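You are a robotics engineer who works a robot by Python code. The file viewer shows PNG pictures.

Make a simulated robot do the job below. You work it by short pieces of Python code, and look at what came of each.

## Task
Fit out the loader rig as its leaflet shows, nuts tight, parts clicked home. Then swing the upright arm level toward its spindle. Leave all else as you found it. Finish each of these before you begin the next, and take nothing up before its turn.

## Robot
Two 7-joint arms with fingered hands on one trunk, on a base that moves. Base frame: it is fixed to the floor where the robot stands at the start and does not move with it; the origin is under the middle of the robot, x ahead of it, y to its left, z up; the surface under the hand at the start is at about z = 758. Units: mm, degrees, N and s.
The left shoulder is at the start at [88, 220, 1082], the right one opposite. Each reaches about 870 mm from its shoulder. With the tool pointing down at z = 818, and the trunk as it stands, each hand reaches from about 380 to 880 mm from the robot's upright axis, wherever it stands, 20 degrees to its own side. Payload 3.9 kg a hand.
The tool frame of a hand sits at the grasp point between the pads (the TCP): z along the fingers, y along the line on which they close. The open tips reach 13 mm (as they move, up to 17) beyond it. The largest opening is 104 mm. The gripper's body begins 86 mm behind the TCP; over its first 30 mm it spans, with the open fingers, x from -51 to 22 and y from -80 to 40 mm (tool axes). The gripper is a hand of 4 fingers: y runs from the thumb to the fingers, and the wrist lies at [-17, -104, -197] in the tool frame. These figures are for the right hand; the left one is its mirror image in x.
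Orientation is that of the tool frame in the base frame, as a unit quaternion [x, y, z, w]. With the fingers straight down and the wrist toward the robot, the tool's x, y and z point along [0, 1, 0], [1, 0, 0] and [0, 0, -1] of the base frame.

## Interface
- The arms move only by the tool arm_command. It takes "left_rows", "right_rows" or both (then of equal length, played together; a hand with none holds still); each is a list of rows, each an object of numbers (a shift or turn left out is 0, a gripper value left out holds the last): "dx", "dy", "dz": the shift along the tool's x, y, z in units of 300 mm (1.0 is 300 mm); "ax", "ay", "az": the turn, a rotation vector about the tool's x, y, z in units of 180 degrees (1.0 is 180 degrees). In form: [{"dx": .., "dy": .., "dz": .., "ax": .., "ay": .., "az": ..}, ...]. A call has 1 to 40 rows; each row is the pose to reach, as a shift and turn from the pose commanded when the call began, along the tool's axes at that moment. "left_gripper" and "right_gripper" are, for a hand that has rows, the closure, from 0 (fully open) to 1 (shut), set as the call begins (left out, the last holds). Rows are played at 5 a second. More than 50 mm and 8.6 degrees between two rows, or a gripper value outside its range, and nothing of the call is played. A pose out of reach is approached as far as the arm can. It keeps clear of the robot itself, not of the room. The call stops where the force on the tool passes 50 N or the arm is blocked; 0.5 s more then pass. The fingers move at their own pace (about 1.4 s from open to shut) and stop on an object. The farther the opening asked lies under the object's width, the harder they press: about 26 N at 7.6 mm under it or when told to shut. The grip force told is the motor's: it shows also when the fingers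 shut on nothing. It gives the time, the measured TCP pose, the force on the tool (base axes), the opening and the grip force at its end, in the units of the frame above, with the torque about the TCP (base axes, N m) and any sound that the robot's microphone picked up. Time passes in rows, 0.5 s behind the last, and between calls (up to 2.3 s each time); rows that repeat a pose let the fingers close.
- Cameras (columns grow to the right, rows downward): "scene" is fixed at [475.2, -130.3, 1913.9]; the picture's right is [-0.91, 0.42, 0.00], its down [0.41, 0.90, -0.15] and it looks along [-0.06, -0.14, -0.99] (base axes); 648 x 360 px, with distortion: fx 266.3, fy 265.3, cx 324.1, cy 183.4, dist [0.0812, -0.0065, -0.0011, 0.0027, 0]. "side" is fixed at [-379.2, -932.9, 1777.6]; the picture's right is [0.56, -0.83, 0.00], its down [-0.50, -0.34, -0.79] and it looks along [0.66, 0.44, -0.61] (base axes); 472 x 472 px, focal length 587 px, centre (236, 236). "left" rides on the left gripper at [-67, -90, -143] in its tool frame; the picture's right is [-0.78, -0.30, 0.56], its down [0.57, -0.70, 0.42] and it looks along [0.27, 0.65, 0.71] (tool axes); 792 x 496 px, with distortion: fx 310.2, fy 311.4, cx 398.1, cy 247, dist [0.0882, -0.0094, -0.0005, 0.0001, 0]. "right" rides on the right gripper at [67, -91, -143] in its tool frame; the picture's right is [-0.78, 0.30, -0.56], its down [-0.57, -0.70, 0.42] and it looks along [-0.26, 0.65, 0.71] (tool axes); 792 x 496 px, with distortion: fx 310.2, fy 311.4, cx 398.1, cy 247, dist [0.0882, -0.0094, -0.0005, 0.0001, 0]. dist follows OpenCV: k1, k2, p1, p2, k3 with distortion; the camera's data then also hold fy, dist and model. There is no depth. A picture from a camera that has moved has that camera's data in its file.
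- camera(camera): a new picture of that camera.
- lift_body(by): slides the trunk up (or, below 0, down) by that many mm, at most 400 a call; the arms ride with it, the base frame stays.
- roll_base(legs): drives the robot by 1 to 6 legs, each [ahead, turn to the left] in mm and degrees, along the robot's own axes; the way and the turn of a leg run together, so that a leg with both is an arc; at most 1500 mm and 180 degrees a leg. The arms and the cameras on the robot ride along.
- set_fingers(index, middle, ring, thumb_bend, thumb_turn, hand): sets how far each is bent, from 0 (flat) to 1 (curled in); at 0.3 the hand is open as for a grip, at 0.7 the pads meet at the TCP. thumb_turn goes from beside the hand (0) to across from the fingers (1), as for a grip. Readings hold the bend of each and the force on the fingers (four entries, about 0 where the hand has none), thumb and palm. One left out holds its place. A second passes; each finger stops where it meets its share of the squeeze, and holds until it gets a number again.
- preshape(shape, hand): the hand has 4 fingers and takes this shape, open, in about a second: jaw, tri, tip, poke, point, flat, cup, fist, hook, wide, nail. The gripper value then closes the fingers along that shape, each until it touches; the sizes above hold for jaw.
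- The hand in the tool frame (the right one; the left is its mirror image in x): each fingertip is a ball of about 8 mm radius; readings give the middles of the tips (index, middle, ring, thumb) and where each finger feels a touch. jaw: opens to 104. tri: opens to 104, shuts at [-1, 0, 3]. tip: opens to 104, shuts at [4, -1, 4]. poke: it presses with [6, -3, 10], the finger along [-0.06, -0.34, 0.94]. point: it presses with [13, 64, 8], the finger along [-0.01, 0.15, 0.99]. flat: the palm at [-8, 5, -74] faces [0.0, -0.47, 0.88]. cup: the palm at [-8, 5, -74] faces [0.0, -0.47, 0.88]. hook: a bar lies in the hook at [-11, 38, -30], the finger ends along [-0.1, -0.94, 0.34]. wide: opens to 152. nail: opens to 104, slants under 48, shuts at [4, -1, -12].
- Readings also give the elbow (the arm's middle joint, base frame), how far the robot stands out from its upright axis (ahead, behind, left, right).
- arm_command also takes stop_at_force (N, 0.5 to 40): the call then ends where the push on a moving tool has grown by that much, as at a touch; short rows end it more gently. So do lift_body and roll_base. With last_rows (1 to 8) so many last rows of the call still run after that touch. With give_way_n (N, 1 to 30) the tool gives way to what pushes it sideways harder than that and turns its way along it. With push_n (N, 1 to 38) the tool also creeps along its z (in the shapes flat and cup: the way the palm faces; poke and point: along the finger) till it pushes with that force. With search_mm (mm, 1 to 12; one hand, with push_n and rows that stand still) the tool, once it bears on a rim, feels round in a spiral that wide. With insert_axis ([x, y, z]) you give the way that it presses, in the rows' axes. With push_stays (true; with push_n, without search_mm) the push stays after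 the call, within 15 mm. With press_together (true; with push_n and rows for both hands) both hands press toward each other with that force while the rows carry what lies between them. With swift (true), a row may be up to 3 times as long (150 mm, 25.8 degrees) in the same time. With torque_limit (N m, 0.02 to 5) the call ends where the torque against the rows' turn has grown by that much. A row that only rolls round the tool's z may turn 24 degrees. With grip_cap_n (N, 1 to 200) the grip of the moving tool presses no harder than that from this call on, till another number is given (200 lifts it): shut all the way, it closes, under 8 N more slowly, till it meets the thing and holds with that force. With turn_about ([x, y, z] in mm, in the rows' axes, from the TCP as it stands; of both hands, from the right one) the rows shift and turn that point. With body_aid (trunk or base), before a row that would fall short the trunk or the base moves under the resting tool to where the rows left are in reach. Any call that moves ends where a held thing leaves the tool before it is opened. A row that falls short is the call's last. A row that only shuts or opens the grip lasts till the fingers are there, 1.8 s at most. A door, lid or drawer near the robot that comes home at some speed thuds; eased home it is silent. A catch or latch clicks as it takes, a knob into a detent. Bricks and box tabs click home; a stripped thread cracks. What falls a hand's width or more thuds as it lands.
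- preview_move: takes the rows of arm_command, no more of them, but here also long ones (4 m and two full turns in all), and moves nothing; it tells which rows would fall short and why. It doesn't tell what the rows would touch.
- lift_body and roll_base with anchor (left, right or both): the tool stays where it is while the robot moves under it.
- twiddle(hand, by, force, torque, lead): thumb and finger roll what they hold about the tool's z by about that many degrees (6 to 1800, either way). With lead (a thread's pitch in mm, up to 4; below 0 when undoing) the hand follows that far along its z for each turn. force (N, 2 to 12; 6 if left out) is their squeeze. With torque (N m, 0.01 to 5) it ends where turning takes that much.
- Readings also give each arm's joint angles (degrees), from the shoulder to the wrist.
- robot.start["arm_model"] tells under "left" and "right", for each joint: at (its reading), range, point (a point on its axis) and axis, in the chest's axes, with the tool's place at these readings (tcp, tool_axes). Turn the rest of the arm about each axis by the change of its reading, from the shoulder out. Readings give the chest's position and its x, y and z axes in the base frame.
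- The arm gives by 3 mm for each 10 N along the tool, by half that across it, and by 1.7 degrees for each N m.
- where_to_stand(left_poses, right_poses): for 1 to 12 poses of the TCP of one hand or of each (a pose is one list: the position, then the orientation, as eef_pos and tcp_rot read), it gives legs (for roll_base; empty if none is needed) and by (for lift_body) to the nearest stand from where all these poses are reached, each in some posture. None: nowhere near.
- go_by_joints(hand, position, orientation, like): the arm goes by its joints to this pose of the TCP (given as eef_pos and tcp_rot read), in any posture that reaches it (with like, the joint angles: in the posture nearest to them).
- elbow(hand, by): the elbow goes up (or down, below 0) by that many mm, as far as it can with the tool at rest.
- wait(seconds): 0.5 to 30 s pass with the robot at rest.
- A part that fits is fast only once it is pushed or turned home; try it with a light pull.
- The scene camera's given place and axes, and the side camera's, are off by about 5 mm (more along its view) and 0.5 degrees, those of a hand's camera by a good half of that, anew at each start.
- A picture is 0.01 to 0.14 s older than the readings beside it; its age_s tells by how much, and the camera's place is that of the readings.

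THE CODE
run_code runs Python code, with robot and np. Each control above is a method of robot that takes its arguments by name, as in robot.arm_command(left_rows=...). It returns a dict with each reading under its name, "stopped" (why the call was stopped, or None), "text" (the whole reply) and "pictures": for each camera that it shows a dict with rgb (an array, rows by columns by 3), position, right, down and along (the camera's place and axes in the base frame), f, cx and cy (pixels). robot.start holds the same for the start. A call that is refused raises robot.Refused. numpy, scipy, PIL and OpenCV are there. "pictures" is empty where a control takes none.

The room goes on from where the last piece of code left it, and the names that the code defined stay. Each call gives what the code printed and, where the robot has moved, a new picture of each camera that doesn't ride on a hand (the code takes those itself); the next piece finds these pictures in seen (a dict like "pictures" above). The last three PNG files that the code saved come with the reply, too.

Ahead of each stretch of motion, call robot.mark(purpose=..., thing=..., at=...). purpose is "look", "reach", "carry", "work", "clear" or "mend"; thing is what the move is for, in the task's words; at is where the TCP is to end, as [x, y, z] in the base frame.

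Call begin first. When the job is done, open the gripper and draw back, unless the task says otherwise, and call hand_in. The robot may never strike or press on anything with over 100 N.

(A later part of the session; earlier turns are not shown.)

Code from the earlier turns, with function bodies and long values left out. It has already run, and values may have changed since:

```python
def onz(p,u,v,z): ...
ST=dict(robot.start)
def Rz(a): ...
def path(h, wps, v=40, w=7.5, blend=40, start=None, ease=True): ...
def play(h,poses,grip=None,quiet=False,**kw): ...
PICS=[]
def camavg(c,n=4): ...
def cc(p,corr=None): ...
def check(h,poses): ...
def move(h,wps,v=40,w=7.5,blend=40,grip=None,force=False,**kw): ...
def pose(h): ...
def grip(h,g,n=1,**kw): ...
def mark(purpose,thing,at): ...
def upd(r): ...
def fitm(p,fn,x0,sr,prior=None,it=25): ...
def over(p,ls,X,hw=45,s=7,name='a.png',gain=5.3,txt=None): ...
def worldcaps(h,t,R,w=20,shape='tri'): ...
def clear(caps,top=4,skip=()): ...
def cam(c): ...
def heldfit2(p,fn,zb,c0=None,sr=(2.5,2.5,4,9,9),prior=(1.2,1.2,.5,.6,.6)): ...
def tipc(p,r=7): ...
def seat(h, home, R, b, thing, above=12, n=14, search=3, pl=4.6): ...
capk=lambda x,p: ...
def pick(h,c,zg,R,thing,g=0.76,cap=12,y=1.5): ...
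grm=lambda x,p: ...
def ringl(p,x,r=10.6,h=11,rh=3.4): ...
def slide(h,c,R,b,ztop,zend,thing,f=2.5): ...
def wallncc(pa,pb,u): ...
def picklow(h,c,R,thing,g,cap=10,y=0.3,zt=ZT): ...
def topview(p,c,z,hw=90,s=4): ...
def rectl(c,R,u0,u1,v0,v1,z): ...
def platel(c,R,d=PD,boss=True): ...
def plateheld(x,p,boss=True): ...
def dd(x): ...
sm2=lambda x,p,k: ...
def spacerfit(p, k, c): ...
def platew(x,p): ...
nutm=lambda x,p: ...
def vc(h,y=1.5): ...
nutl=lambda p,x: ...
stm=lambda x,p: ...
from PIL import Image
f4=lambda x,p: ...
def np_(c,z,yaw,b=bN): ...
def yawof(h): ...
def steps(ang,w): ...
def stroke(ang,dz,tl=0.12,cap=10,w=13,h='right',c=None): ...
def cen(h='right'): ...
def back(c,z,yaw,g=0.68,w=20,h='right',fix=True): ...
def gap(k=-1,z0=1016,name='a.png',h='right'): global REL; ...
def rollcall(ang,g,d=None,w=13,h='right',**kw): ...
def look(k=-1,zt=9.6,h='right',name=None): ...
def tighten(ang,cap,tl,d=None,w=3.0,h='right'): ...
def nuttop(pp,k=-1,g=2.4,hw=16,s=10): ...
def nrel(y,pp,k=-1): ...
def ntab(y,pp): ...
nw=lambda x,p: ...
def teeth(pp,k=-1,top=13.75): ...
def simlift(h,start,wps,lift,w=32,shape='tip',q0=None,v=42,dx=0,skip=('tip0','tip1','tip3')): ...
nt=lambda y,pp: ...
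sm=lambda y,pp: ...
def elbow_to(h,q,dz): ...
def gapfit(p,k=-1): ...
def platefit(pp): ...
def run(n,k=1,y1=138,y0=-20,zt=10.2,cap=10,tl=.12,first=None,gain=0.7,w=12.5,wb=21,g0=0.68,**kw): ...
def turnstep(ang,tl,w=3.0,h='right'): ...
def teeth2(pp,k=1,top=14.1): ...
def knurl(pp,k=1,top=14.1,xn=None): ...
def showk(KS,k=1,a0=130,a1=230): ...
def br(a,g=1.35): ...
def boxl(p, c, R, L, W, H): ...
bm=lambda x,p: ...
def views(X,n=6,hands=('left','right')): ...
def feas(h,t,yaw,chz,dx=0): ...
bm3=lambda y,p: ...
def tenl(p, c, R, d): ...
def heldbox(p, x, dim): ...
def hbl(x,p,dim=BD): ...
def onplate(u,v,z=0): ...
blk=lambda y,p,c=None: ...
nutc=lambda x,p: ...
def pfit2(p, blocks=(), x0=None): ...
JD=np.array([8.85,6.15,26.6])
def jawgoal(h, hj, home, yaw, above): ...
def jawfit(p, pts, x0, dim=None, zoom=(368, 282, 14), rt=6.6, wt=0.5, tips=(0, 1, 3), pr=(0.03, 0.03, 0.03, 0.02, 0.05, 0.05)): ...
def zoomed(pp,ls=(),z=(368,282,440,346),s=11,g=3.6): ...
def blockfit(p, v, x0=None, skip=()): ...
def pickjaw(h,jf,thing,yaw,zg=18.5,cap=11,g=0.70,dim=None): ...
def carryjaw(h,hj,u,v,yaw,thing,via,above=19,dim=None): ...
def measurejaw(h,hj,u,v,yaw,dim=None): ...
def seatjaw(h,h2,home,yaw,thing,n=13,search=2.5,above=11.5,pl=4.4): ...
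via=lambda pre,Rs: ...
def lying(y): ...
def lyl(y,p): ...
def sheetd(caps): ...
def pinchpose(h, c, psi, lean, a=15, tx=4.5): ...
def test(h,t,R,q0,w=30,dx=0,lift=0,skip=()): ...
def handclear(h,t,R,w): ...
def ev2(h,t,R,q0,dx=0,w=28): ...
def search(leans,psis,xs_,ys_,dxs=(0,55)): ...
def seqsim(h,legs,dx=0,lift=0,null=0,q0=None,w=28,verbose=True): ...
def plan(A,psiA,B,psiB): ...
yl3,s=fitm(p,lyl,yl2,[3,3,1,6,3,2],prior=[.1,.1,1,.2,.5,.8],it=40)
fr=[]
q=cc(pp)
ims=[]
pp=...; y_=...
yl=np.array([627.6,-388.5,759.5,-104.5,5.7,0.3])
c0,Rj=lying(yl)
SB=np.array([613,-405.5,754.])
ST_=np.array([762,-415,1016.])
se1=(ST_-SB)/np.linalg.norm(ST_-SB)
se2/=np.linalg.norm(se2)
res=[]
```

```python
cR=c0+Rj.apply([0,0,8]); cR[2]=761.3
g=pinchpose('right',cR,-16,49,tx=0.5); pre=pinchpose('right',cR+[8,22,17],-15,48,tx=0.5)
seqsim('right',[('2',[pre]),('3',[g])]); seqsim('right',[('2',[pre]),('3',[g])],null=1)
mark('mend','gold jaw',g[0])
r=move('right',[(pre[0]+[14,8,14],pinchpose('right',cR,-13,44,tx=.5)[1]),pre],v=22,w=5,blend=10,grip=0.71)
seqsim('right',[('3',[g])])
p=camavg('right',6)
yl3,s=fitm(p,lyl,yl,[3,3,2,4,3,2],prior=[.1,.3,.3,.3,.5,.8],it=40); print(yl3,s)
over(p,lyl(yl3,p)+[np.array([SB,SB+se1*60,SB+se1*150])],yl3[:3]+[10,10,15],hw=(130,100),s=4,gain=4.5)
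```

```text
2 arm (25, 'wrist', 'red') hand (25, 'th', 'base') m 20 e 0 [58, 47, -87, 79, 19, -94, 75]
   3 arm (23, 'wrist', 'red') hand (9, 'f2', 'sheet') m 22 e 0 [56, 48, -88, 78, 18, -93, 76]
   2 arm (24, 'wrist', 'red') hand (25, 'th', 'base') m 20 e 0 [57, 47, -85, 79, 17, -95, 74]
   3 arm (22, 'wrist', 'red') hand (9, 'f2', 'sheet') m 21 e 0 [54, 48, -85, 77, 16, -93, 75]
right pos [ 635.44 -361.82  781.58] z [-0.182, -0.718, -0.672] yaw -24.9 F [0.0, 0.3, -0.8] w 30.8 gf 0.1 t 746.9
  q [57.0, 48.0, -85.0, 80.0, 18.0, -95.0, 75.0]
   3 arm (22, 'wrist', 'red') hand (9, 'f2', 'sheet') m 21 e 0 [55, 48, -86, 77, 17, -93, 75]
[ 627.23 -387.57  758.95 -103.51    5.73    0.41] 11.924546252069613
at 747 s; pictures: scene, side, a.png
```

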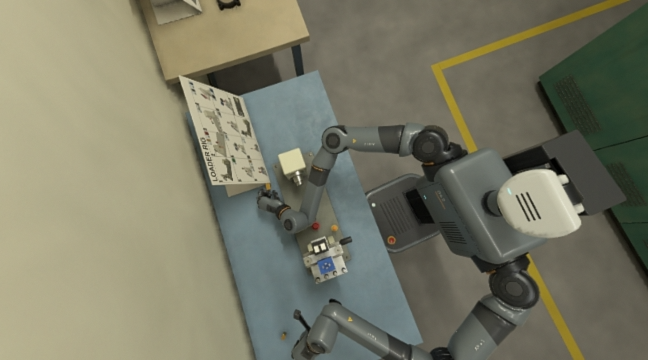

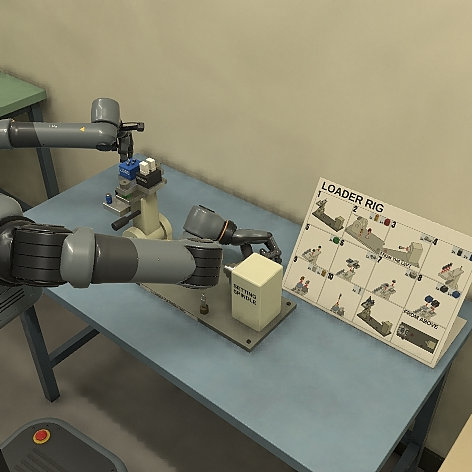

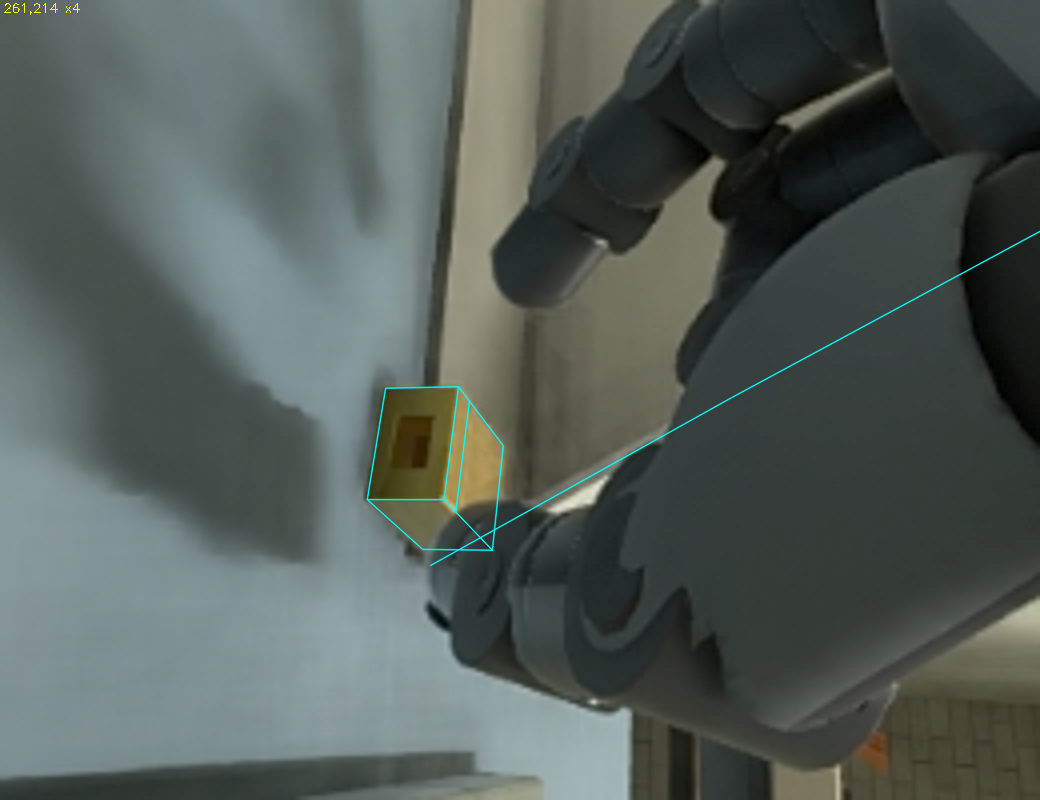

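```python
c0,Rj=lying(yl3); cR=c0+Rj.apply([0,0,8.5]); cR[2]=760.6
g=pinchpose('right',cR,-15,49,tx=1.5); t,R=pose('right')
ps=[(t+(g[0]-t)*k,g[1]) for k in(.2,.4,.6,.75,.88,.96,1)]
r=play('right',ps,stop_at_force=2.5); print(pose('right')[0]-g[0],ST['right_finger forces'],ST.get('right_touch'))
assert np.linalg.norm(pose('right')[0]-g[0])<4
r=grip('right',1.0,n=2,grip_cap_n=9); print(ST['right_touch'])
p=camavg('right',6)
yl4,s=fitm(p,lyl,yl3,[3,3,2,10,6,6],prior=[.1,.3,.3,.2,.3,.4],it=40); print(yl4,s)
over(p,lyl(yl4,p),yl3[:3],hw=(70,60),s=7,gain=4.5)
```

```text
right pos [ 628.4  -380.18  766.17] z [-0.176, -0.735, -0.654] yaw -23.9 F [0.1, 0.5, 1.7] w 28.4 gf 0.1 t 749.0
  > stopped in row 7 (right hand): the force on the tool changed by as much as was asked; the commanded pose now lies on the row's line, as far along as the tool got
[0.52 2.51 0.83] [0.0, 0.0, 0.0, 0.0, 2.1, 0.1] [None, None, None, [3.0, -27.1, 14.4]]
right pos [ 627.37 -381.01  766.19] z [-0.174, -0.735, -0.655] yaw -23.9 F [-0.6, 0.8, 0.2] w 10.4 gf 9.1 t 750.7
  tips [[7.9, 13.8, 3.4], [-11.5, -3.6, -53.3], [-29.5, -7.6, -61.3], [-1.6, -13.4, 2.9]] ff [8.7, 0.0, 0.0, 0.0, 9.1, 0.0]
[[5.6, 9.2, 4.6], None, None, [-1.1, -8.3, 3.1]]
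[ 627.69 -388.    758.94  -94.57    5.06   -2.02] 11.117279528061506
at 751 s; pictures: scene, side, a.png
```

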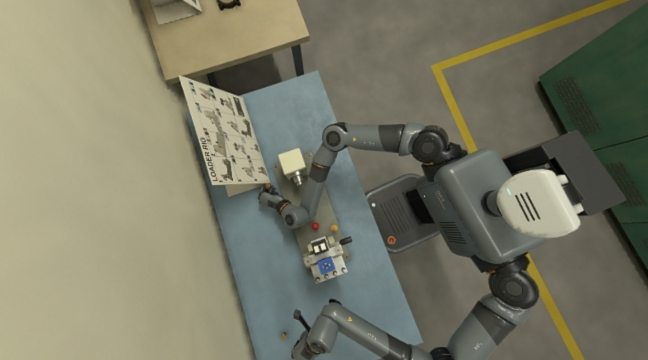

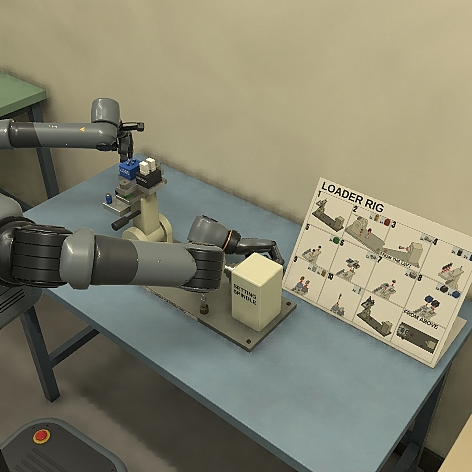

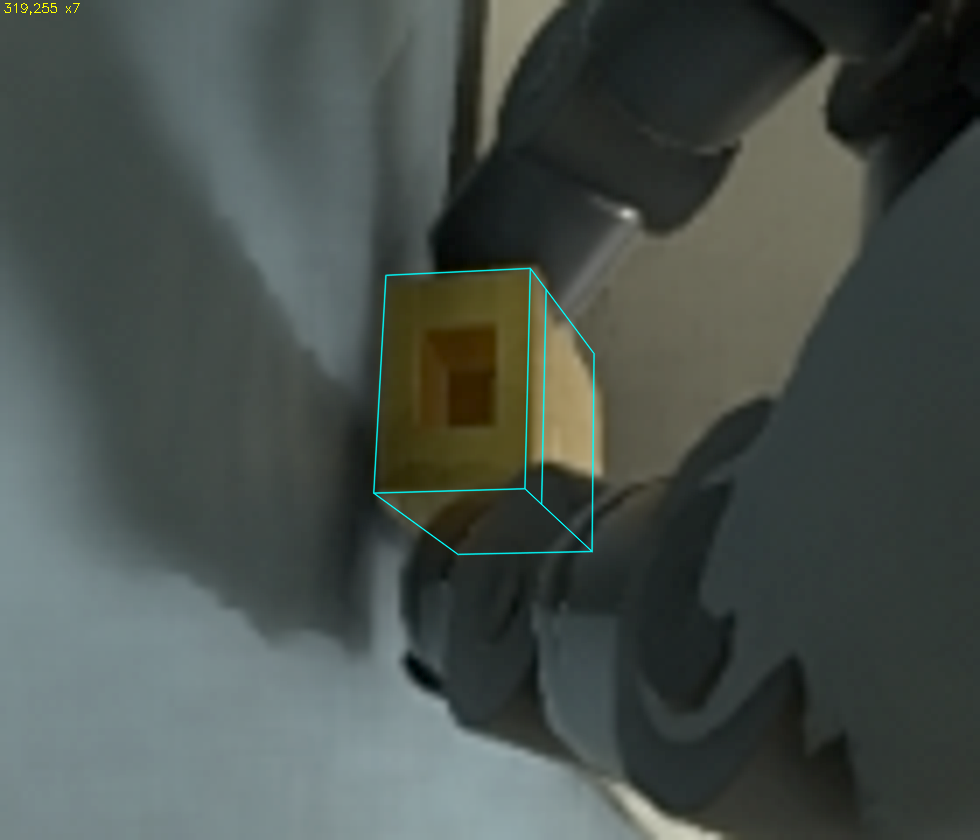

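```python
t,R=pose('right'); mP=t+R.apply([3.3,0,3.2]); print(mP)
A=np.array([770,-252.]); P=lambda c,z,psi,th,tx=2.5: pinchpose('right',[c[0],c[1],z],psi,th,tx=tx)
wl=[(t+[5,14,5],R),P([675,-320],768,-6,47),P(A,766,12,44.5),P(A,762,12,44.5)]
seqsim('right',[('lay',wl),('swing',[P(A+[0,-10],763,12,-27)])])
mark('mend','gold jaw',wl[-1][0])
r=move('right',wl,v=16,w=4,blend=15); print(ST['right_fingertips'],ST['right_touch'])
p=camavg('right',6); t,R=p['tcp']; mP=t+R.apply([3.3,0,3.2])
yl5,s=fitm(p,lyl,[*(mP[:2]+Rz(12).apply([0,-7,0])[:2]),759,-70,0,0],[4,4,3,14,8,6],prior=[.1,.3,.3,.2,.3,.4],it=40); print(yl5,s,mP)
over(p,lyl(yl5,p),yl5[:3],hw=(70,60),s=7,gain=4.5)
```

```text
[ 628.17 -381.55  761.69]
   lay arm (9, 'wrist', 'red') hand (16, 'cam', 'base') m 22 e 0 [65, 31, -93, 54, 14, -62, 67]
   swing arm (14, 'wrist', 'sheet') hand (28, 'hub', 'sheet') m 35 e 0 [62, 38, -61, 38, 99, -40, 9]
right pos [ 771.14 -252.17  765.96] z [0.187, -0.674, -0.715] yaw 2.6 F [0.6, -0.1, -0.6] w 11.7 gf 9.2 t 754.0
  q [64.0, 30.0, -91.0, 53.0, 12.0, -62.0, 66.0]
[[7.9, 13.8, 3.4], [-10.3, -3.2, -57.3], [-29.5, -4.6, -63.6], [-2.0, -14.2, 3.2]] [[5.5, 9.1, 4.1], None, None, [1.1, -7.7, 2.7]]
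[ 776.53 -259.27  756.98  -67.27   -1.28    0.07] 11.598314705795692 [ 772.1  -251.89  761.48]
at 754 s; pictures: scene, side, a.png
```

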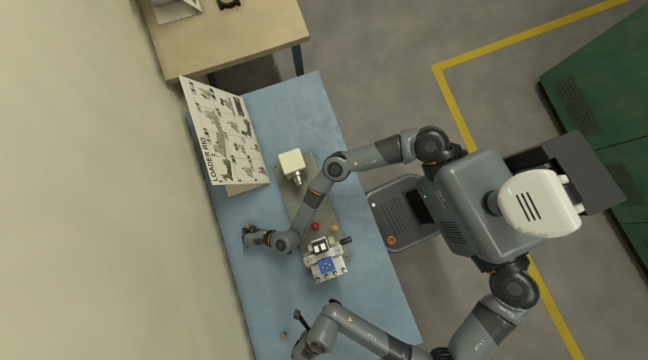

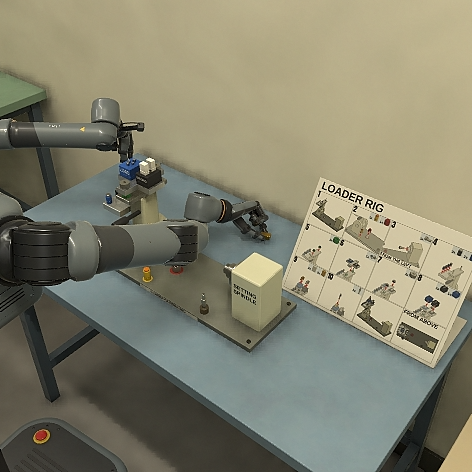

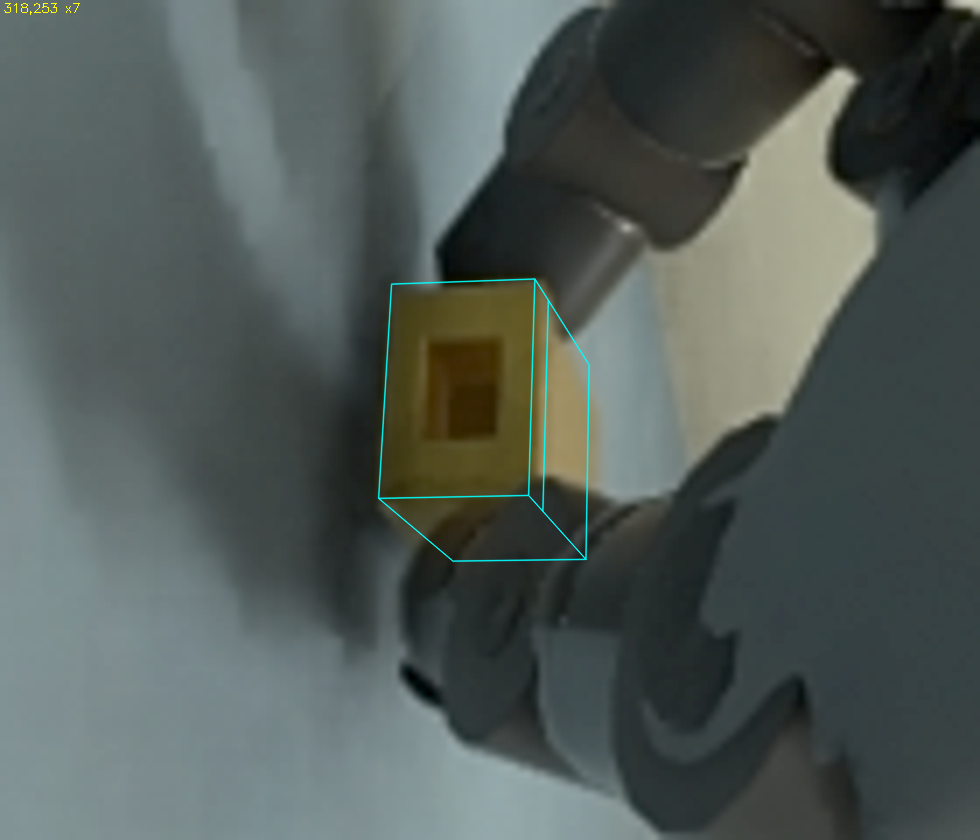

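```python
P=lambda c,z,psi,th,tx=2.5,a=18.5: pinchpose('right',[c[0],c[1],z],psi,th,a=a,tx=tx)
hd=np.radians(-70); c2=yl5[:2]+5.5*np.array([np.cos(hd),np.sin(hd)])
for psi in(10,15,20):
  for th in(-24,-28):
    print(psi,th); seqsim('right',[('swing',[P(mP,766,17,30),P(c2,767,psi,th),P(c2,761,psi,th)])])
```

```text
10 -24
   swing arm (27, 'wrist', 'sheet') hand (39, 'hub', 'sheet') m 37 e 0 [62, 38, -64, 40, 90, -38, 22]
10 -28
   swing arm (15, 'wrist', 'sheet') hand (30, 'hub', 'sheet') m 28 e 0 [63, 34, -59, 31, 97, -41, 13]
15 -24
   swing arm (19, 'wrist', 'sheet') hand (35, 'hub', 'sheet') m 18 e 0 [66, 29, -55, 21, 95, -44, 1]
15 -28
   swing arm (15, 'wrist', 'sheet') hand (27, 'hub', 'sheet') m 5 e 10 [69, 23, -44, 8, 94, -48, -8]
20 -24
   swing arm (20, 'wrist', 'sheet') hand (32, 'hub', 'sheet') m 6 e 13 [69, 23, -46, 8, 94, -48, -13]
20 -28
   swing arm (12, 'wrist', 'sheet') hand (25, 'hub', 'sheet') m 21 e 26 [63, 29, -44, 23, 91, -50, -5]
at 754 s; pictures: none, as the robot has not moved
```

```python
t,R=pose('right')
w_=[P(mP,766,14,30),P(c2,768,11,-25)]
mark('mend','gold jaw',P(c2,761,11,-25)[0])
ps=[(t,R)]+path('right',w_,v=12,w=7,blend=5); assert check('right',ps)
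r=play('right',ps,grip=0.70); print(ST['right_joint angles'])
p=camavg('right',6)
yl6,s=fitm(p,lambda y,p: lyl(np.r_[y,0,0],p),[*yl5[:2],758.2,-70],[6,6,1.5,14],prior=[.1,.1,.6,.1],it=40); yl6=np.r_[yl6,0,0]; print(yl6,s)
over(p,lyl(yl6,p),yl6[:3],hw=(70,60),s=7,gain=4.5)
```

```text
right pos [ 777.11 -268.68  771.48] z [-0.039, 0.421, -0.906] yaw -6.4 F [0.6, 0.6, 0.7] w 28.3 gf 0.1 t 758.3
[61.5, 39.1, -60.7, 41.2, 90.2, -40.2, 20.1]
[ 772.24 -257.26  758.1   -75.25    0.      0.  ] 12.517830288210192
at 758 s; pictures: scene, side, a.png
```

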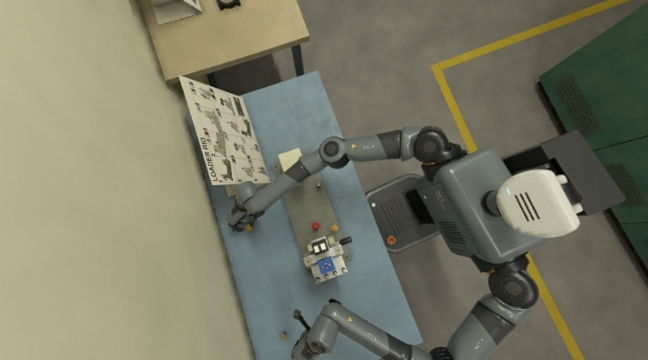

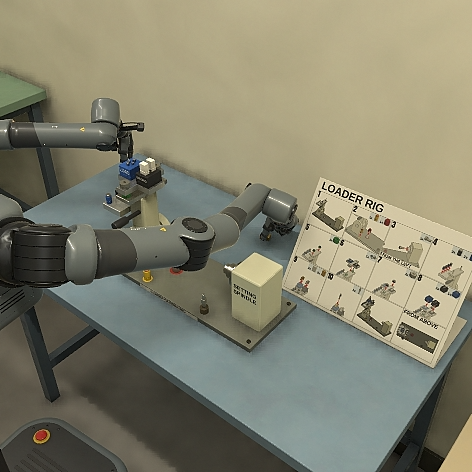

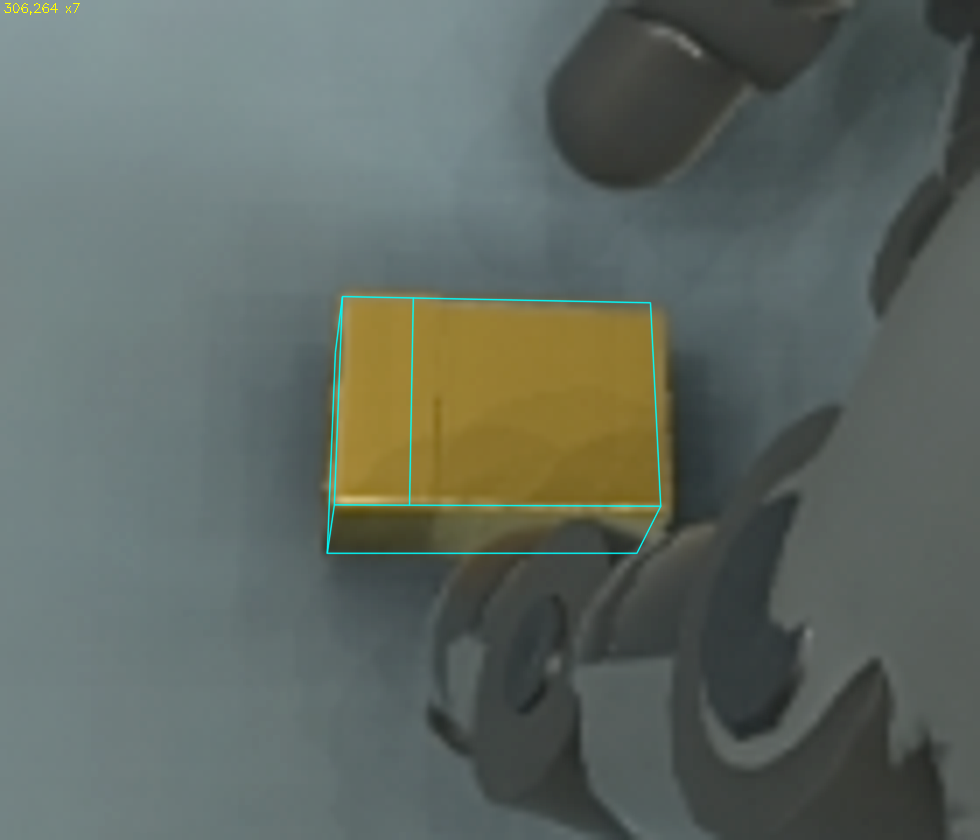

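```python
print(pose('right'),pose('left'))
```

```text
(array([ 777.11, -268.68,  771.48]), Rotation.from_matrix(array([[ 0.14,  0.99, -0.04],
                            [ 0.9 , -0.11,  0.42],
                            [ 0.41, -0.09, -0.91]]))) (array([701.05, 186.97, 902.5 ]), Rotation.from_matrix(array([[-0.57,  0.82,  0.  ],
                            [ 0.82,  0.57, -0.  ],
                            [-0.  , -0.  , -1.  ]])))
at 758 s; pictures: none, as the robot has not moved
```

```python
p=camavg('right',8); t,R=p['tcp']; print(t,p['tips'],yl6)
print([np.round(t+R.apply(x),1) for x in p['tips']])
over(p,lyl(yl6,p),np.array(yl6[:3]),hw=(70,55),s=7,gain=4.5)
Image.fromarray(p['rgb']).save('b.png')
```

```text
[ 777.11 -268.68  771.48] [[  9.7  21.8   5.5]
 [-10.5  -3.5 -45.4]
 [-30.9  -7.3 -53.5]
 [ -0.6 -24.2   3.2]] [ 772.24 -257.26  758.1   -75.25    0.      0.  ]
[array([ 799.8, -260. ,  768.4]), array([ 773.9, -296.8,  808.6]), array([ 767.6, -318.2,  807.9]), array([ 753. , -265.2,  770.6])]
at 758 s; pictures: a.png, b.png
```

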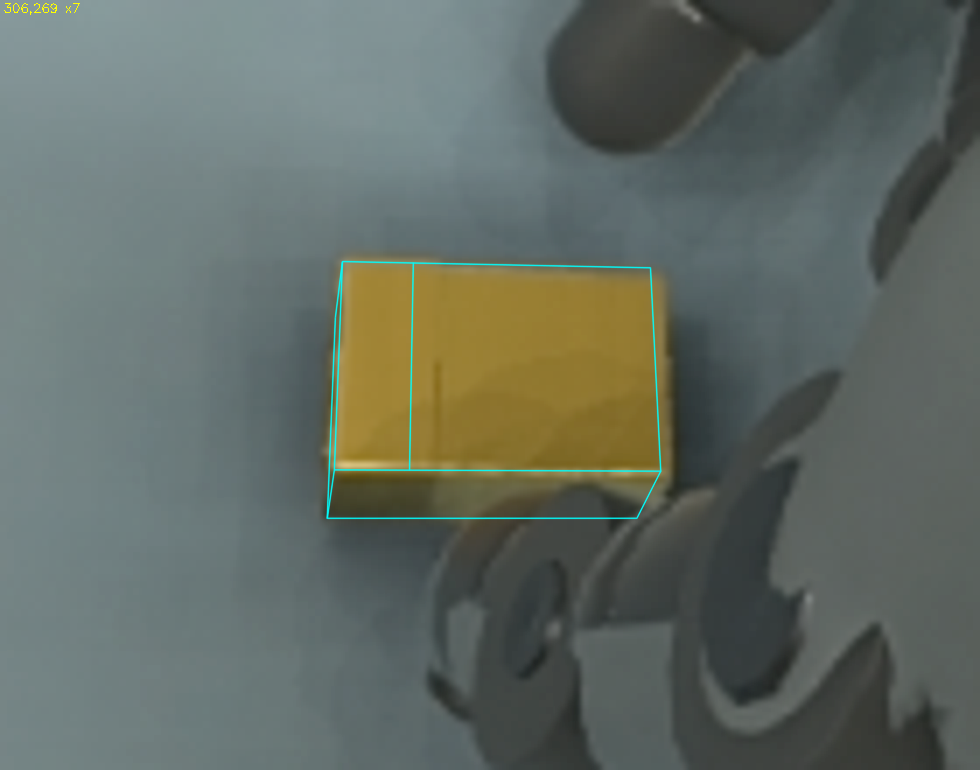

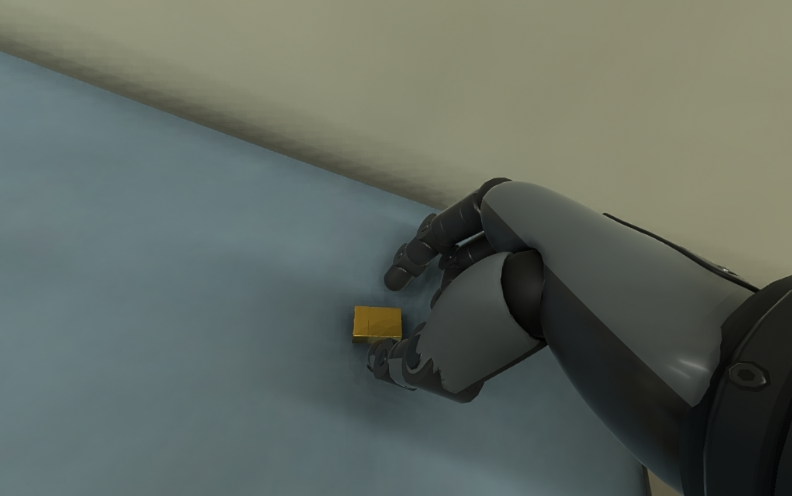

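```python
c=np.array([773.8,-262.6])
for psi in(11,13,14):
    t1,R1=P(c,761.3,psi,-25); print(psi,t1,[np.round(t1+R1.apply(x),1) for x in p['tips'][[0,3]]])
    seqsim('right',[('down',[(t1,R1)])])
t1,R1=P(c,761.3,13,-25)
print(check('right',path('right',[(t1,R1)],5,2,2)))
```

```text
11 [ 773.9  -267.16  762.7 ] [array([ 796.7, -258.7,  759.6]), array([ 749.8, -263.5,  761.9])]
   down arm (25, 'wrist', 'sheet') hand (37, 'hub', 'sheet') m 39 e 0 [61, 39, -61, 42, 90, -39, 21]
13 [ 774.05 -267.15  762.7 ] [array([ 796.5, -257.9,  759.6]), array([ 749.8, -264.3,  761.9])]
   down arm (22, 'wrist', 'sheet') hand (35, 'hub', 'sheet') m 35 e 0 [62, 37, -60, 38, 92, -41, 15]
14 [ 774.13 -267.15  762.7 ] [array([ 796.4, -257.5,  759.6]), array([ 749.8, -264.7,  761.9])]
   down arm (20, 'wrist', 'sheet') hand (34, 'hub', 'sheet') m 33 e 0 [62, 36, -59, 35, 93, -42, 12]
True
at 758 s; pictures: scene, side
```

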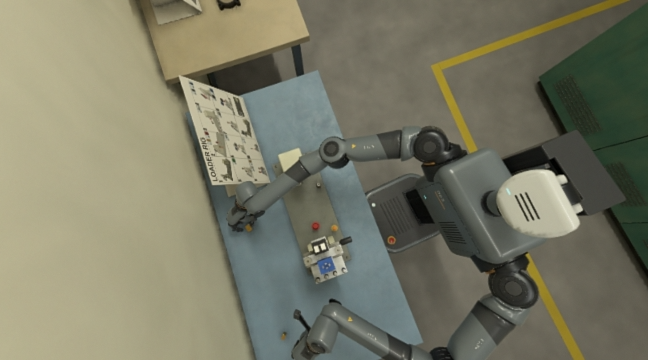

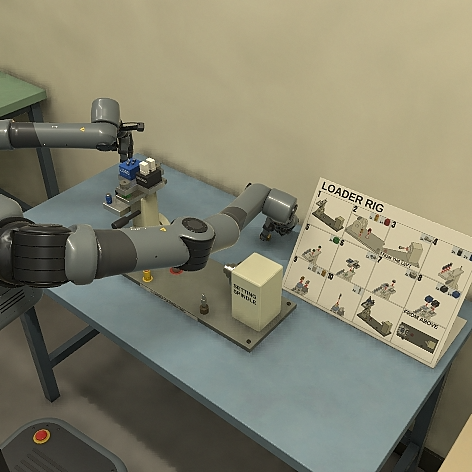

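```python
seen_=set()
for q in PICS[-400:]:
    if 'tips' in q and q['name'] in('right','left'):
        T=q['tips']; d=np.linalg.norm(T[0]-T[3])
        if T[1][2]<-20 and 26<d<42:
            k=(q['name'],tuple(np.round(T[0])),tuple(np.round(T[3])))
            if k not in seen_: seen_.add(k); print(q['i'],q['name'],T[0],T[3],round(d,1))
```

```text
29 left [-7.8 17.3  3.8] [  1.6 -17.7   1.3] 36.3
31 left [-7.8 17.3  3.8] [  0.4 -18.1   3. ] 36.3
33 left [-8.6 15.9  3.4] [  1.4 -17.6   3. ] 35.0
35 left [-8.6 15.9  3.4] [ -0.1 -17.7   3.5] 34.7
36 left [-8.5 14.8  4.4] [  3.8 -17.3   1.7] 34.5
40 left [-7.3 15.3  4.6] [  2.5 -21.3   1.7] 38.0
41 left [-8.2 16.   3.5] [  1.7 -18.9   2.7] 36.3
42 left [-7.8 13.6  4.2] [  4.4 -19.4   2.4] 35.2
48 left [-7.3 16.6  4. ] [  1.7 -17.1   2. ] 34.9
49 left [-7.3 16.6  4. ] [ -0.3 -19.6   1.3] 37.0
50 left [-7.3 16.6  4. ] [  2.2 -18.6   2.5] 36.5
52 left [-7.3 16.6  4. ] [  1.1 -19.4   1.8] 37.0
53 left [-7.7 15.1  4. ] [  2.1 -17.6   1.5] 34.2
54 left [-7.7 15.1  4. ] [  2.7 -17.9   2.2] 34.6
55 left [-8.4 16.6  4.4] [  1.6 -17.1   1.4] 35.3
56 left [-8.4 16.6  4.4] [ -0.5 -17.9   2.3] 35.5
57 left [-8.4 16.6  4.4] [ -2.8 -19.1   2.5] 36.2
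97 right [ 7.9 16.2  4.3] [ -0.6 -18.9   1.6] 36.2
98 right [ 7.9 16.2  4.3] [ -1.2 -19.5   2.8] 36.9
104 right [ 8.3 14.1  4.1] [ -0.7 -18.4   2.3] 33.8
106 right [ 7.8 19.9  3.9] [ -1.  -17.4   2.2] 38.4
108 right [ 8.2 15.1  4.1] [ -2.1 -18.2   2.4] 34.9
109 right [ 7.7 16.5  4.3] [ -1.7 -17.8   2. ] 35.6
110 right [ 7.8 15.   4.4] [ -0.8 -17.9   3.2] 34.0
112 right [ 8.5 16.1  4.5] [  0.3 -18.1   2.5] 35.2
113 right [ 8.  16.   3.7] [ -0.7 -16.9   3. ] 34.0
114 right [ 7.8 15.9  4.9] [  2.4 -17.7   2.6] 34.1
116 right [ 7.7 14.6  4. ] [ -0.9 -18.7   3.4] 34.4
129 right [ 7.9 14.3  0.7] [  1.3 -15.8   1. ] 30.8
133 right [ 7.5 17.4  3.4] [  0.1 -19.1   2.7] 37.2
134 right [ 8.3 15.6  3.8] [  0.1 -19.1   2.7] 35.7
135 right [ 7.4 15.5  3.8] [ -0.5 -17.1   3. ] 33.6
137 right [ 8.  15.8  4.1] [ -0.9 -19.1   3.7] 36.0
139 right [ 7.3 14.4  4. ] [ -0.3 -19.2   3.4] 34.5
141 right [ 7.2 16.2  4.2] [ -0.9 -19.6   2.7] 36.7
143 right [ 8.2 13.8  3.4] [ -1.  -18.5   2.8] 33.6
145 right [ 8.7 15.4  3.8] [ -1.4 -18.7   3.8] 35.6
147 right [ 7.6 15.5  3.5] [ -0.8 -19.2   3. ] 35.7
149 right [ 8.4 13.7  4.4] [  0.1 -19.7   2.4] 34.5
151 right [ 7.5 14.5  3.7] [ -1.  -19.    2.8] 34.6
153 right [ 7.6 15.1  3.5] [ -0.2 -19.2   2.8] 35.2
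155 right [ 7.6 14.7  2.4] [ -2.1 -17.1   1.3] 33.3
157 right [ 8.5 15.2  3.1] [ -2.6 -17.2   2. ] 34.3
158 right [ 8.5 15.2  3.1] [ -3.8 -17.3   2.2] 34.8
159 right [ 8.5 15.2  3.1] [ -0.1 -17.5   2.1] 33.8
160 right [ 8.5 15.2  3.1] [  0.7 -18.3   2.1] 34.4
162 right [ 8.5 15.2  3.1] [ -1.3 -16.7   1.8] 33.4
163 right [ 8.5 15.2  3.1] [ -2.3 -16.4   2. ] 33.4
166 right [ 7.8 14.3  3.3] [  2.  -17.1   2.2] 32.0
169 right [ 7.9 15.1  3.9] [ -2.  -16.9   1.8] 33.6
170 right [ 7.9 16.2  2.5] [ -4.6 -17.4   1.6] 35.9
171 right [ 7.6 14.4  2.2] [ -1.9 -16.5   2.8] 32.3
173 right [ 7.6 14.4  2.2] [ -1.8 -17.2   2.5] 33.0
174 right [ 7.6 14.4  2.2] [ -1.4 -17.2   2.3] 32.9
194 left [-8.2 14.   4.2] [  1.3 -14.4   2.1] 30.0
195 left [-8.2 14.   4.2] [ -0.1 -13.7   1.8] 29.0
196 left [-7.5 13.4  4.2] [  0.2 -14.7   3. ] 29.2
215 right [ 7.9 13.8  3.4] [ -1.6 -13.4   2.9] 28.8
216 right [ 7.9 13.8  3.4] [ -2.  -14.2   3.2] 29.7
at 758 s; pictures: none, as the robot has not moved
```

```python
P=lambda c,z,psi,th: pinchpose('right',np.r_[c,z],psi,th,a=15,tx=2.5)
t1,R1=P(c,761.6,11.5,-25); TT=np.array([[7.9,15.5,3.9],[-1,-18.5,2.6]])
print(t1,[np.round(t1+R1.apply(x),1) for x in np.r_[p['tips'][[0,3]],TT]]); seqsim('right',[('down',[(t1,R1)])])
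mark('mend','dropped gold jaw',t1)
r=move('right',[(t1,R1)],v=4,w=2,blend=1,stop_at_force=2.5)
p=camavg('right',8); t,R=p['tcp']; print(t,[np.round(t+R.apply(x),1) for x in p['tips'][[0,3]]],p['touch'])
yl7,s=fitm(p,lambda x,p:lyl([x[0],x[1],758.1,x[2],0,0],p),[772.3,-257.7,-75],[3,3,5],it=15); print(yl7,s)
over(p,lyl([yl7[0],yl7[1],758.1,yl7[2],0,0],p),np.array(yl6[:3]),hw=(70,55),s=7,gain=4.5)
```

```text
[ 774.15 -267.15  763.  ] [array([ 796.4, -257.2,  760.5]), array([ 749.9, -265. ,  761.6]), array([ 790.1, -259.2,  761.7]), array([ 755.5, -265.9,  761.5])]
   down arm (19, 'wrist', 'sheet') hand (33, 'hub', 'sheet') m 36 e 0 [61, 37, -58, 38, 93, -40, 12]
right pos [ 774.81 -269.02  761.97] z [-0.039, 0.423, -0.905] yaw -3.5 F [-0.2, 1.0, 0.4] w 28.4 gf 0.1 t 759.5
  q [61.0, 37.0, -58.0, 38.0, 93.0, -40.0, 12.0]
[ 774.81 -269.02  761.97] [array([ 797.1, -259.2,  759.5]), array([ 750.5, -266.8,  760.5])] [None, None, None, [-6.3, -26.2, 13.3]]
[ 772.01 -259.29  -77.64] 13.77681016426524
at 759 s; pictures: scene, side, a.png
```

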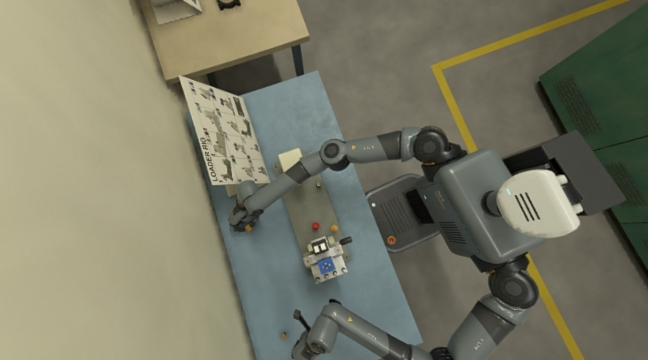

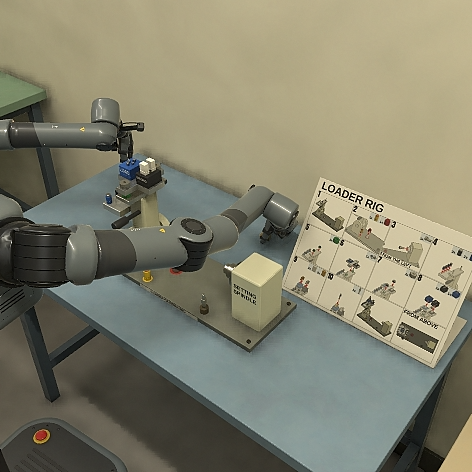

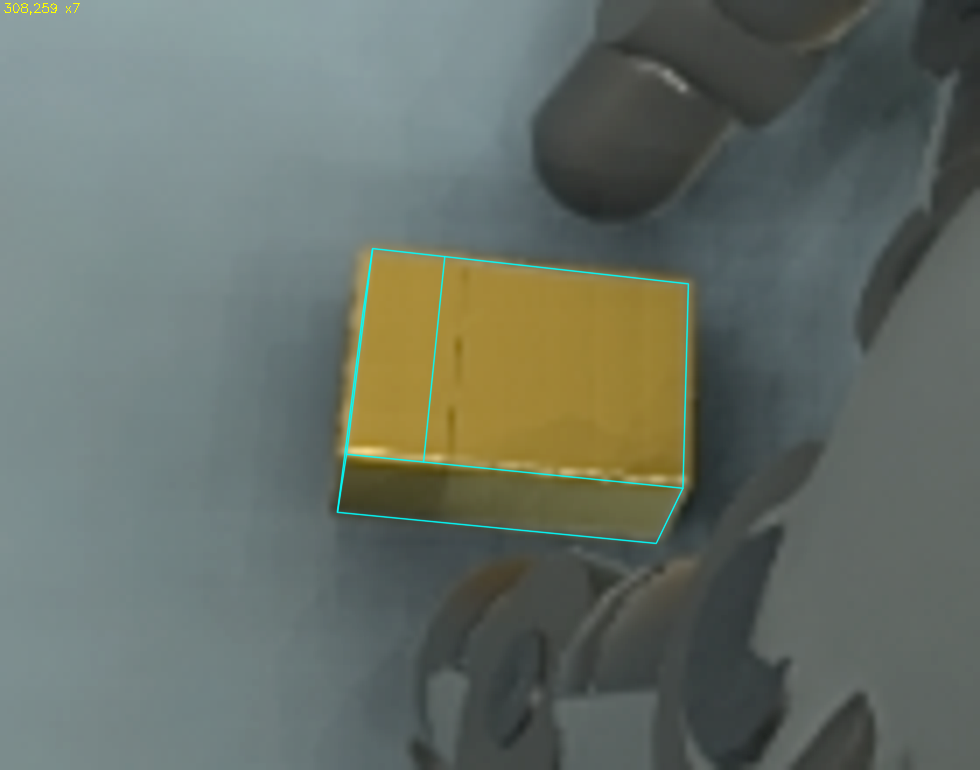

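```python
r=grip('right',1.0,n=2,grip_cap_n=9); print(ST['right_touch'])
p=camavg('right',8); t,R=p['tcp']; print(t,[np.round(t+R.apply(x),1) for x in p['tips'][[0,3]]],p['touch'])
yl7,s=fitm(p,lambda x,p:lyl([x[0],x[1],758.1+x[3],x[2],x[4],x[5]],p),[772.3,-259,-77,0,0,0],[3,3,8,2,6,8],prior=[0,0,0,1,.5,.5],it=25); print(yl7,s)
yl8=[yl7[0],yl7[1],758.1+yl7[3],yl7[2],yl7[4],yl7[5]]
over(p,lyl(yl8,p),np.array(yl6[:3]),hw=(70,55),s=7,gain=4.5)
```

```text
right pos [ 774.67 -268.76  762.41] z [-0.04, 0.423, -0.905] yaw -3.4 F [-0.1, 0.1, 2.2] w 12.6 gf 5.3 t 760.4
  tips [[6.9, 12.9, 4.9], [-10.5, -3.5, -45.4], [-30.9, -7.3, -53.5], [0.1, -17.0, 2.6]] ff [1.5, 0.0, 0.0, 0.0, 3.0, 0.1]
[[6.1, 6.8, 4.4], None, None, [-1.6, -14.0, 7.3]]
[ 774.67 -268.76  762.41] [array([ 787.9, -261.2,  759.9]), array([ 757.6, -266.6,  761.3])] [[6.1, 6.8, 4.4], None, None, [-1.6, -14.0, 7.3]]
[ 770.81 -259.16  -75.66    0.1    -1.09   -0.25] 11.391976084127
at 760 s; pictures: scene, side, a.png
```

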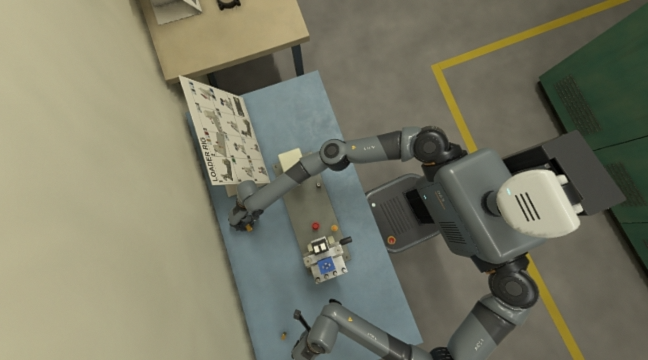

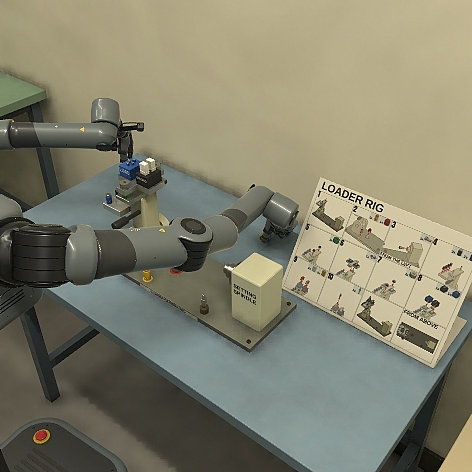

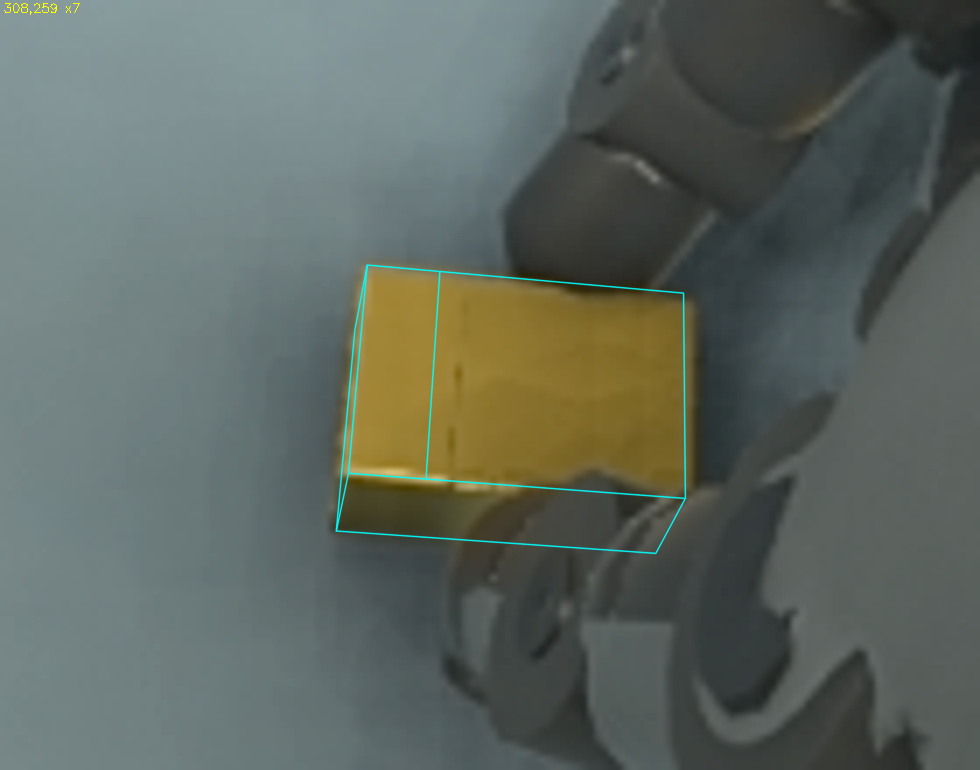

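```python
r=robot.camera(camera='right'); upd(r); print(ST['right_finger forces'],ST['right_fingertips'], ST.get('right_grip force'))
cj,Rj=lying(yl8); relR=R.inv()*Rj; relc=R.inv().apply(cj-t); print(relc,relR.as_euler('xyz',degrees=True))
def jawat(t,R): return t+R.apply(relc),R*relR
B=np.array([770,-280.])
for psi,th in[(15,50),(15,54),(20,54),(10,54)]:
    tb,Rb=P(B,782,psi,th); cj2,Rj2=jawat(tb,Rb); print(psi,th,'jaw axis',Rj2.apply([0,0,1]),'long',Rj2.apply([1,0,0]),'bottom',cj2)
    seqsim('right',[('lift',[(t+[0,0,18],R)]),('turn',[P((c+B)/2,783,13,15),(tb,Rb)]),('down',[P(B,771,psi,th)])])
```

```text
[1.5, 0.0, 0.0, 0.0, 3.0, 0.1] [[6.9, 12.9, 4.9], [-10.5, -3.5, -45.4], [-30.9, -7.3, -53.5], [0.1, -17.0, 2.6]] None
[18.07 -8.18 13.37] [-113.79   -4.02   72.26]
15 50 jaw axis [ 0.12 -0.25  0.96] long [ 0.96  0.27 -0.05] bottom [ 766.28 -278.49  763.07]
   lift arm (21, 'wrist', 'sheet') hand (31, 'hub', 'sheet') m 40 e 0 [61, 40, -59, 43, 92, -41, 16]
   turn arm (43, 'wrist', 'ears') hand (40, 'cam', 'base') m 50 e 0 [65, 37, -96, 60, 10, -62, 66]
   down arm (36, 'wrist', 'base') hand (31, 'cam', 'base') m 50 e 0 [65, 35, -96, 57, 9, -61, 67]
15 54 jaw axis [ 0.11 -0.19  0.98] long [ 0.96  0.26 -0.05] bottom [ 766.63 -279.77  762.95]
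   lift arm (21, 'wrist', 'sheet') hand (31, 'hub', 'sheet') m 40 e 0 [61, 40, -59, 43, 92, -41, 16]
   turn arm (36, 'wrist', 'base') hand (30, 'cam', 'base') m 49 e 0 [66, 35, -98, 58, 8, -64, 66]
   down arm (26, 'wrist', 'base') hand (23, 'cam', 'base') m 48 e 0 [65, 33, -98, 55, 7, -63, 67]
20 54 jaw axis [ 0.12 -0.18  0.98] long [ 0.94  0.35 -0.05] bottom [ 766.62 -280.07  762.95]
   lift arm (21, 'wrist', 'sheet') hand (31, 'hub', 'sheet') m 40 e 0 [61, 40, -59, 43, 92, -41, 16]
   turn arm (36, 'wrist', 'base') hand (23, 'cam', 'base') m 49 e 0 [65, 38, -97, 62, 3, -60, 67]
   down arm (26, 'wrist', 'base') hand (14, 'cam', 'base') m 49 e 0 [64, 37, -98, 59, 3, -59, 68]
10 54 jaw axis [ 0.09 -0.2   0.98] long [ 0.98  0.18 -0.05] bottom [ 766.66 -279.48  762.95]
   lift arm (21, 'wrist', 'sheet') hand (31, 'hub', 'sheet') m 40 e 0 [61, 40, -59, 43, 92, -41, 16]
   turn arm (28, 'wrist', 'ears') hand (39, 'cam', 'base') m 48 e 0 [66, 31, -98, 52, 12, -67, 66]
   down arm (25, 'wrist', 'base') hand (34, 'cam', 'base') m 47 e 0 [66, 29, -99, 50, 12, -66, 67]
at 760 s; pictures: none, as the robot has not moved
```

```python
for th in(50,52,54):
    tb,Rb=P(B,771,12,th); print(th,[x for x in clear([k for k in worldcaps('right',tb,Rb,18,'tip') if k[3] not in('tip0','tip3')],3,('leaf',))])
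tb,Rb=P(B,779,12,52)
wps=[(t+[0,0,19],R),P((c+B)/2,784,12,14),(tb,Rb)]
seqsim('right',[('all',wps)])
mark('mend','dropped gold jaw',tb)
r=move('right',wps,v=12,w=6,blend=6)
print(ST['right_finger forces'],ST['right_touch'])
p=camavg('right',8); t,R=p['tcp']; cj2,Rj2=jawat(t,R); print(t,cj2,Rj2.apply([0,0,1]))
over(p,boxl(p,cj2-Rj2.apply([0,0,0]),Rj2,*JD),cj2+Rj2.apply([0,0,10]),hw=(70,55),s=7,gain=4.5)
Image.fromarray(p['rgb']).save('b.png')
```

```text
50 [('th', 'table', 20), ('f0', 'table', 20), ('cam', 'table', 28)]
52 [('th', 'table', 19), ('f0', 'table', 20), ('cam', 'table', 22)]
54 [('cam', 'table', 16), ('th', 'table', 18), ('f0', 'table', 20)]
   all arm (28, 'wrist', 'sheet') hand (37, 'hub', 'sheet') m 44 e 0 [66, 33, -97, 55, 11, -65, 67]
right pos [ 770.64 -278.79  782.97] z [0.207, -0.762, -0.613] yaw 4.7 F [-0.7, 1.0, -0.6] w 17.0 gf 4.1 t 763.9
  q [65.0, 32.0, -95.0, 54.0, 10.0, -65.0, 65.0]
[3.0, 0.0, 0.0, 0.1, 3.0, 0.0] [[7.0, 6.2, 2.8], None, None, [2.4, -10.7, 2.3]]
[ 770.64 -278.79  782.97] [ 767.75 -278.02  759.25] [ 0.1  -0.22  0.97]
at 764 s; pictures: scene, side, a.png, b.png
```

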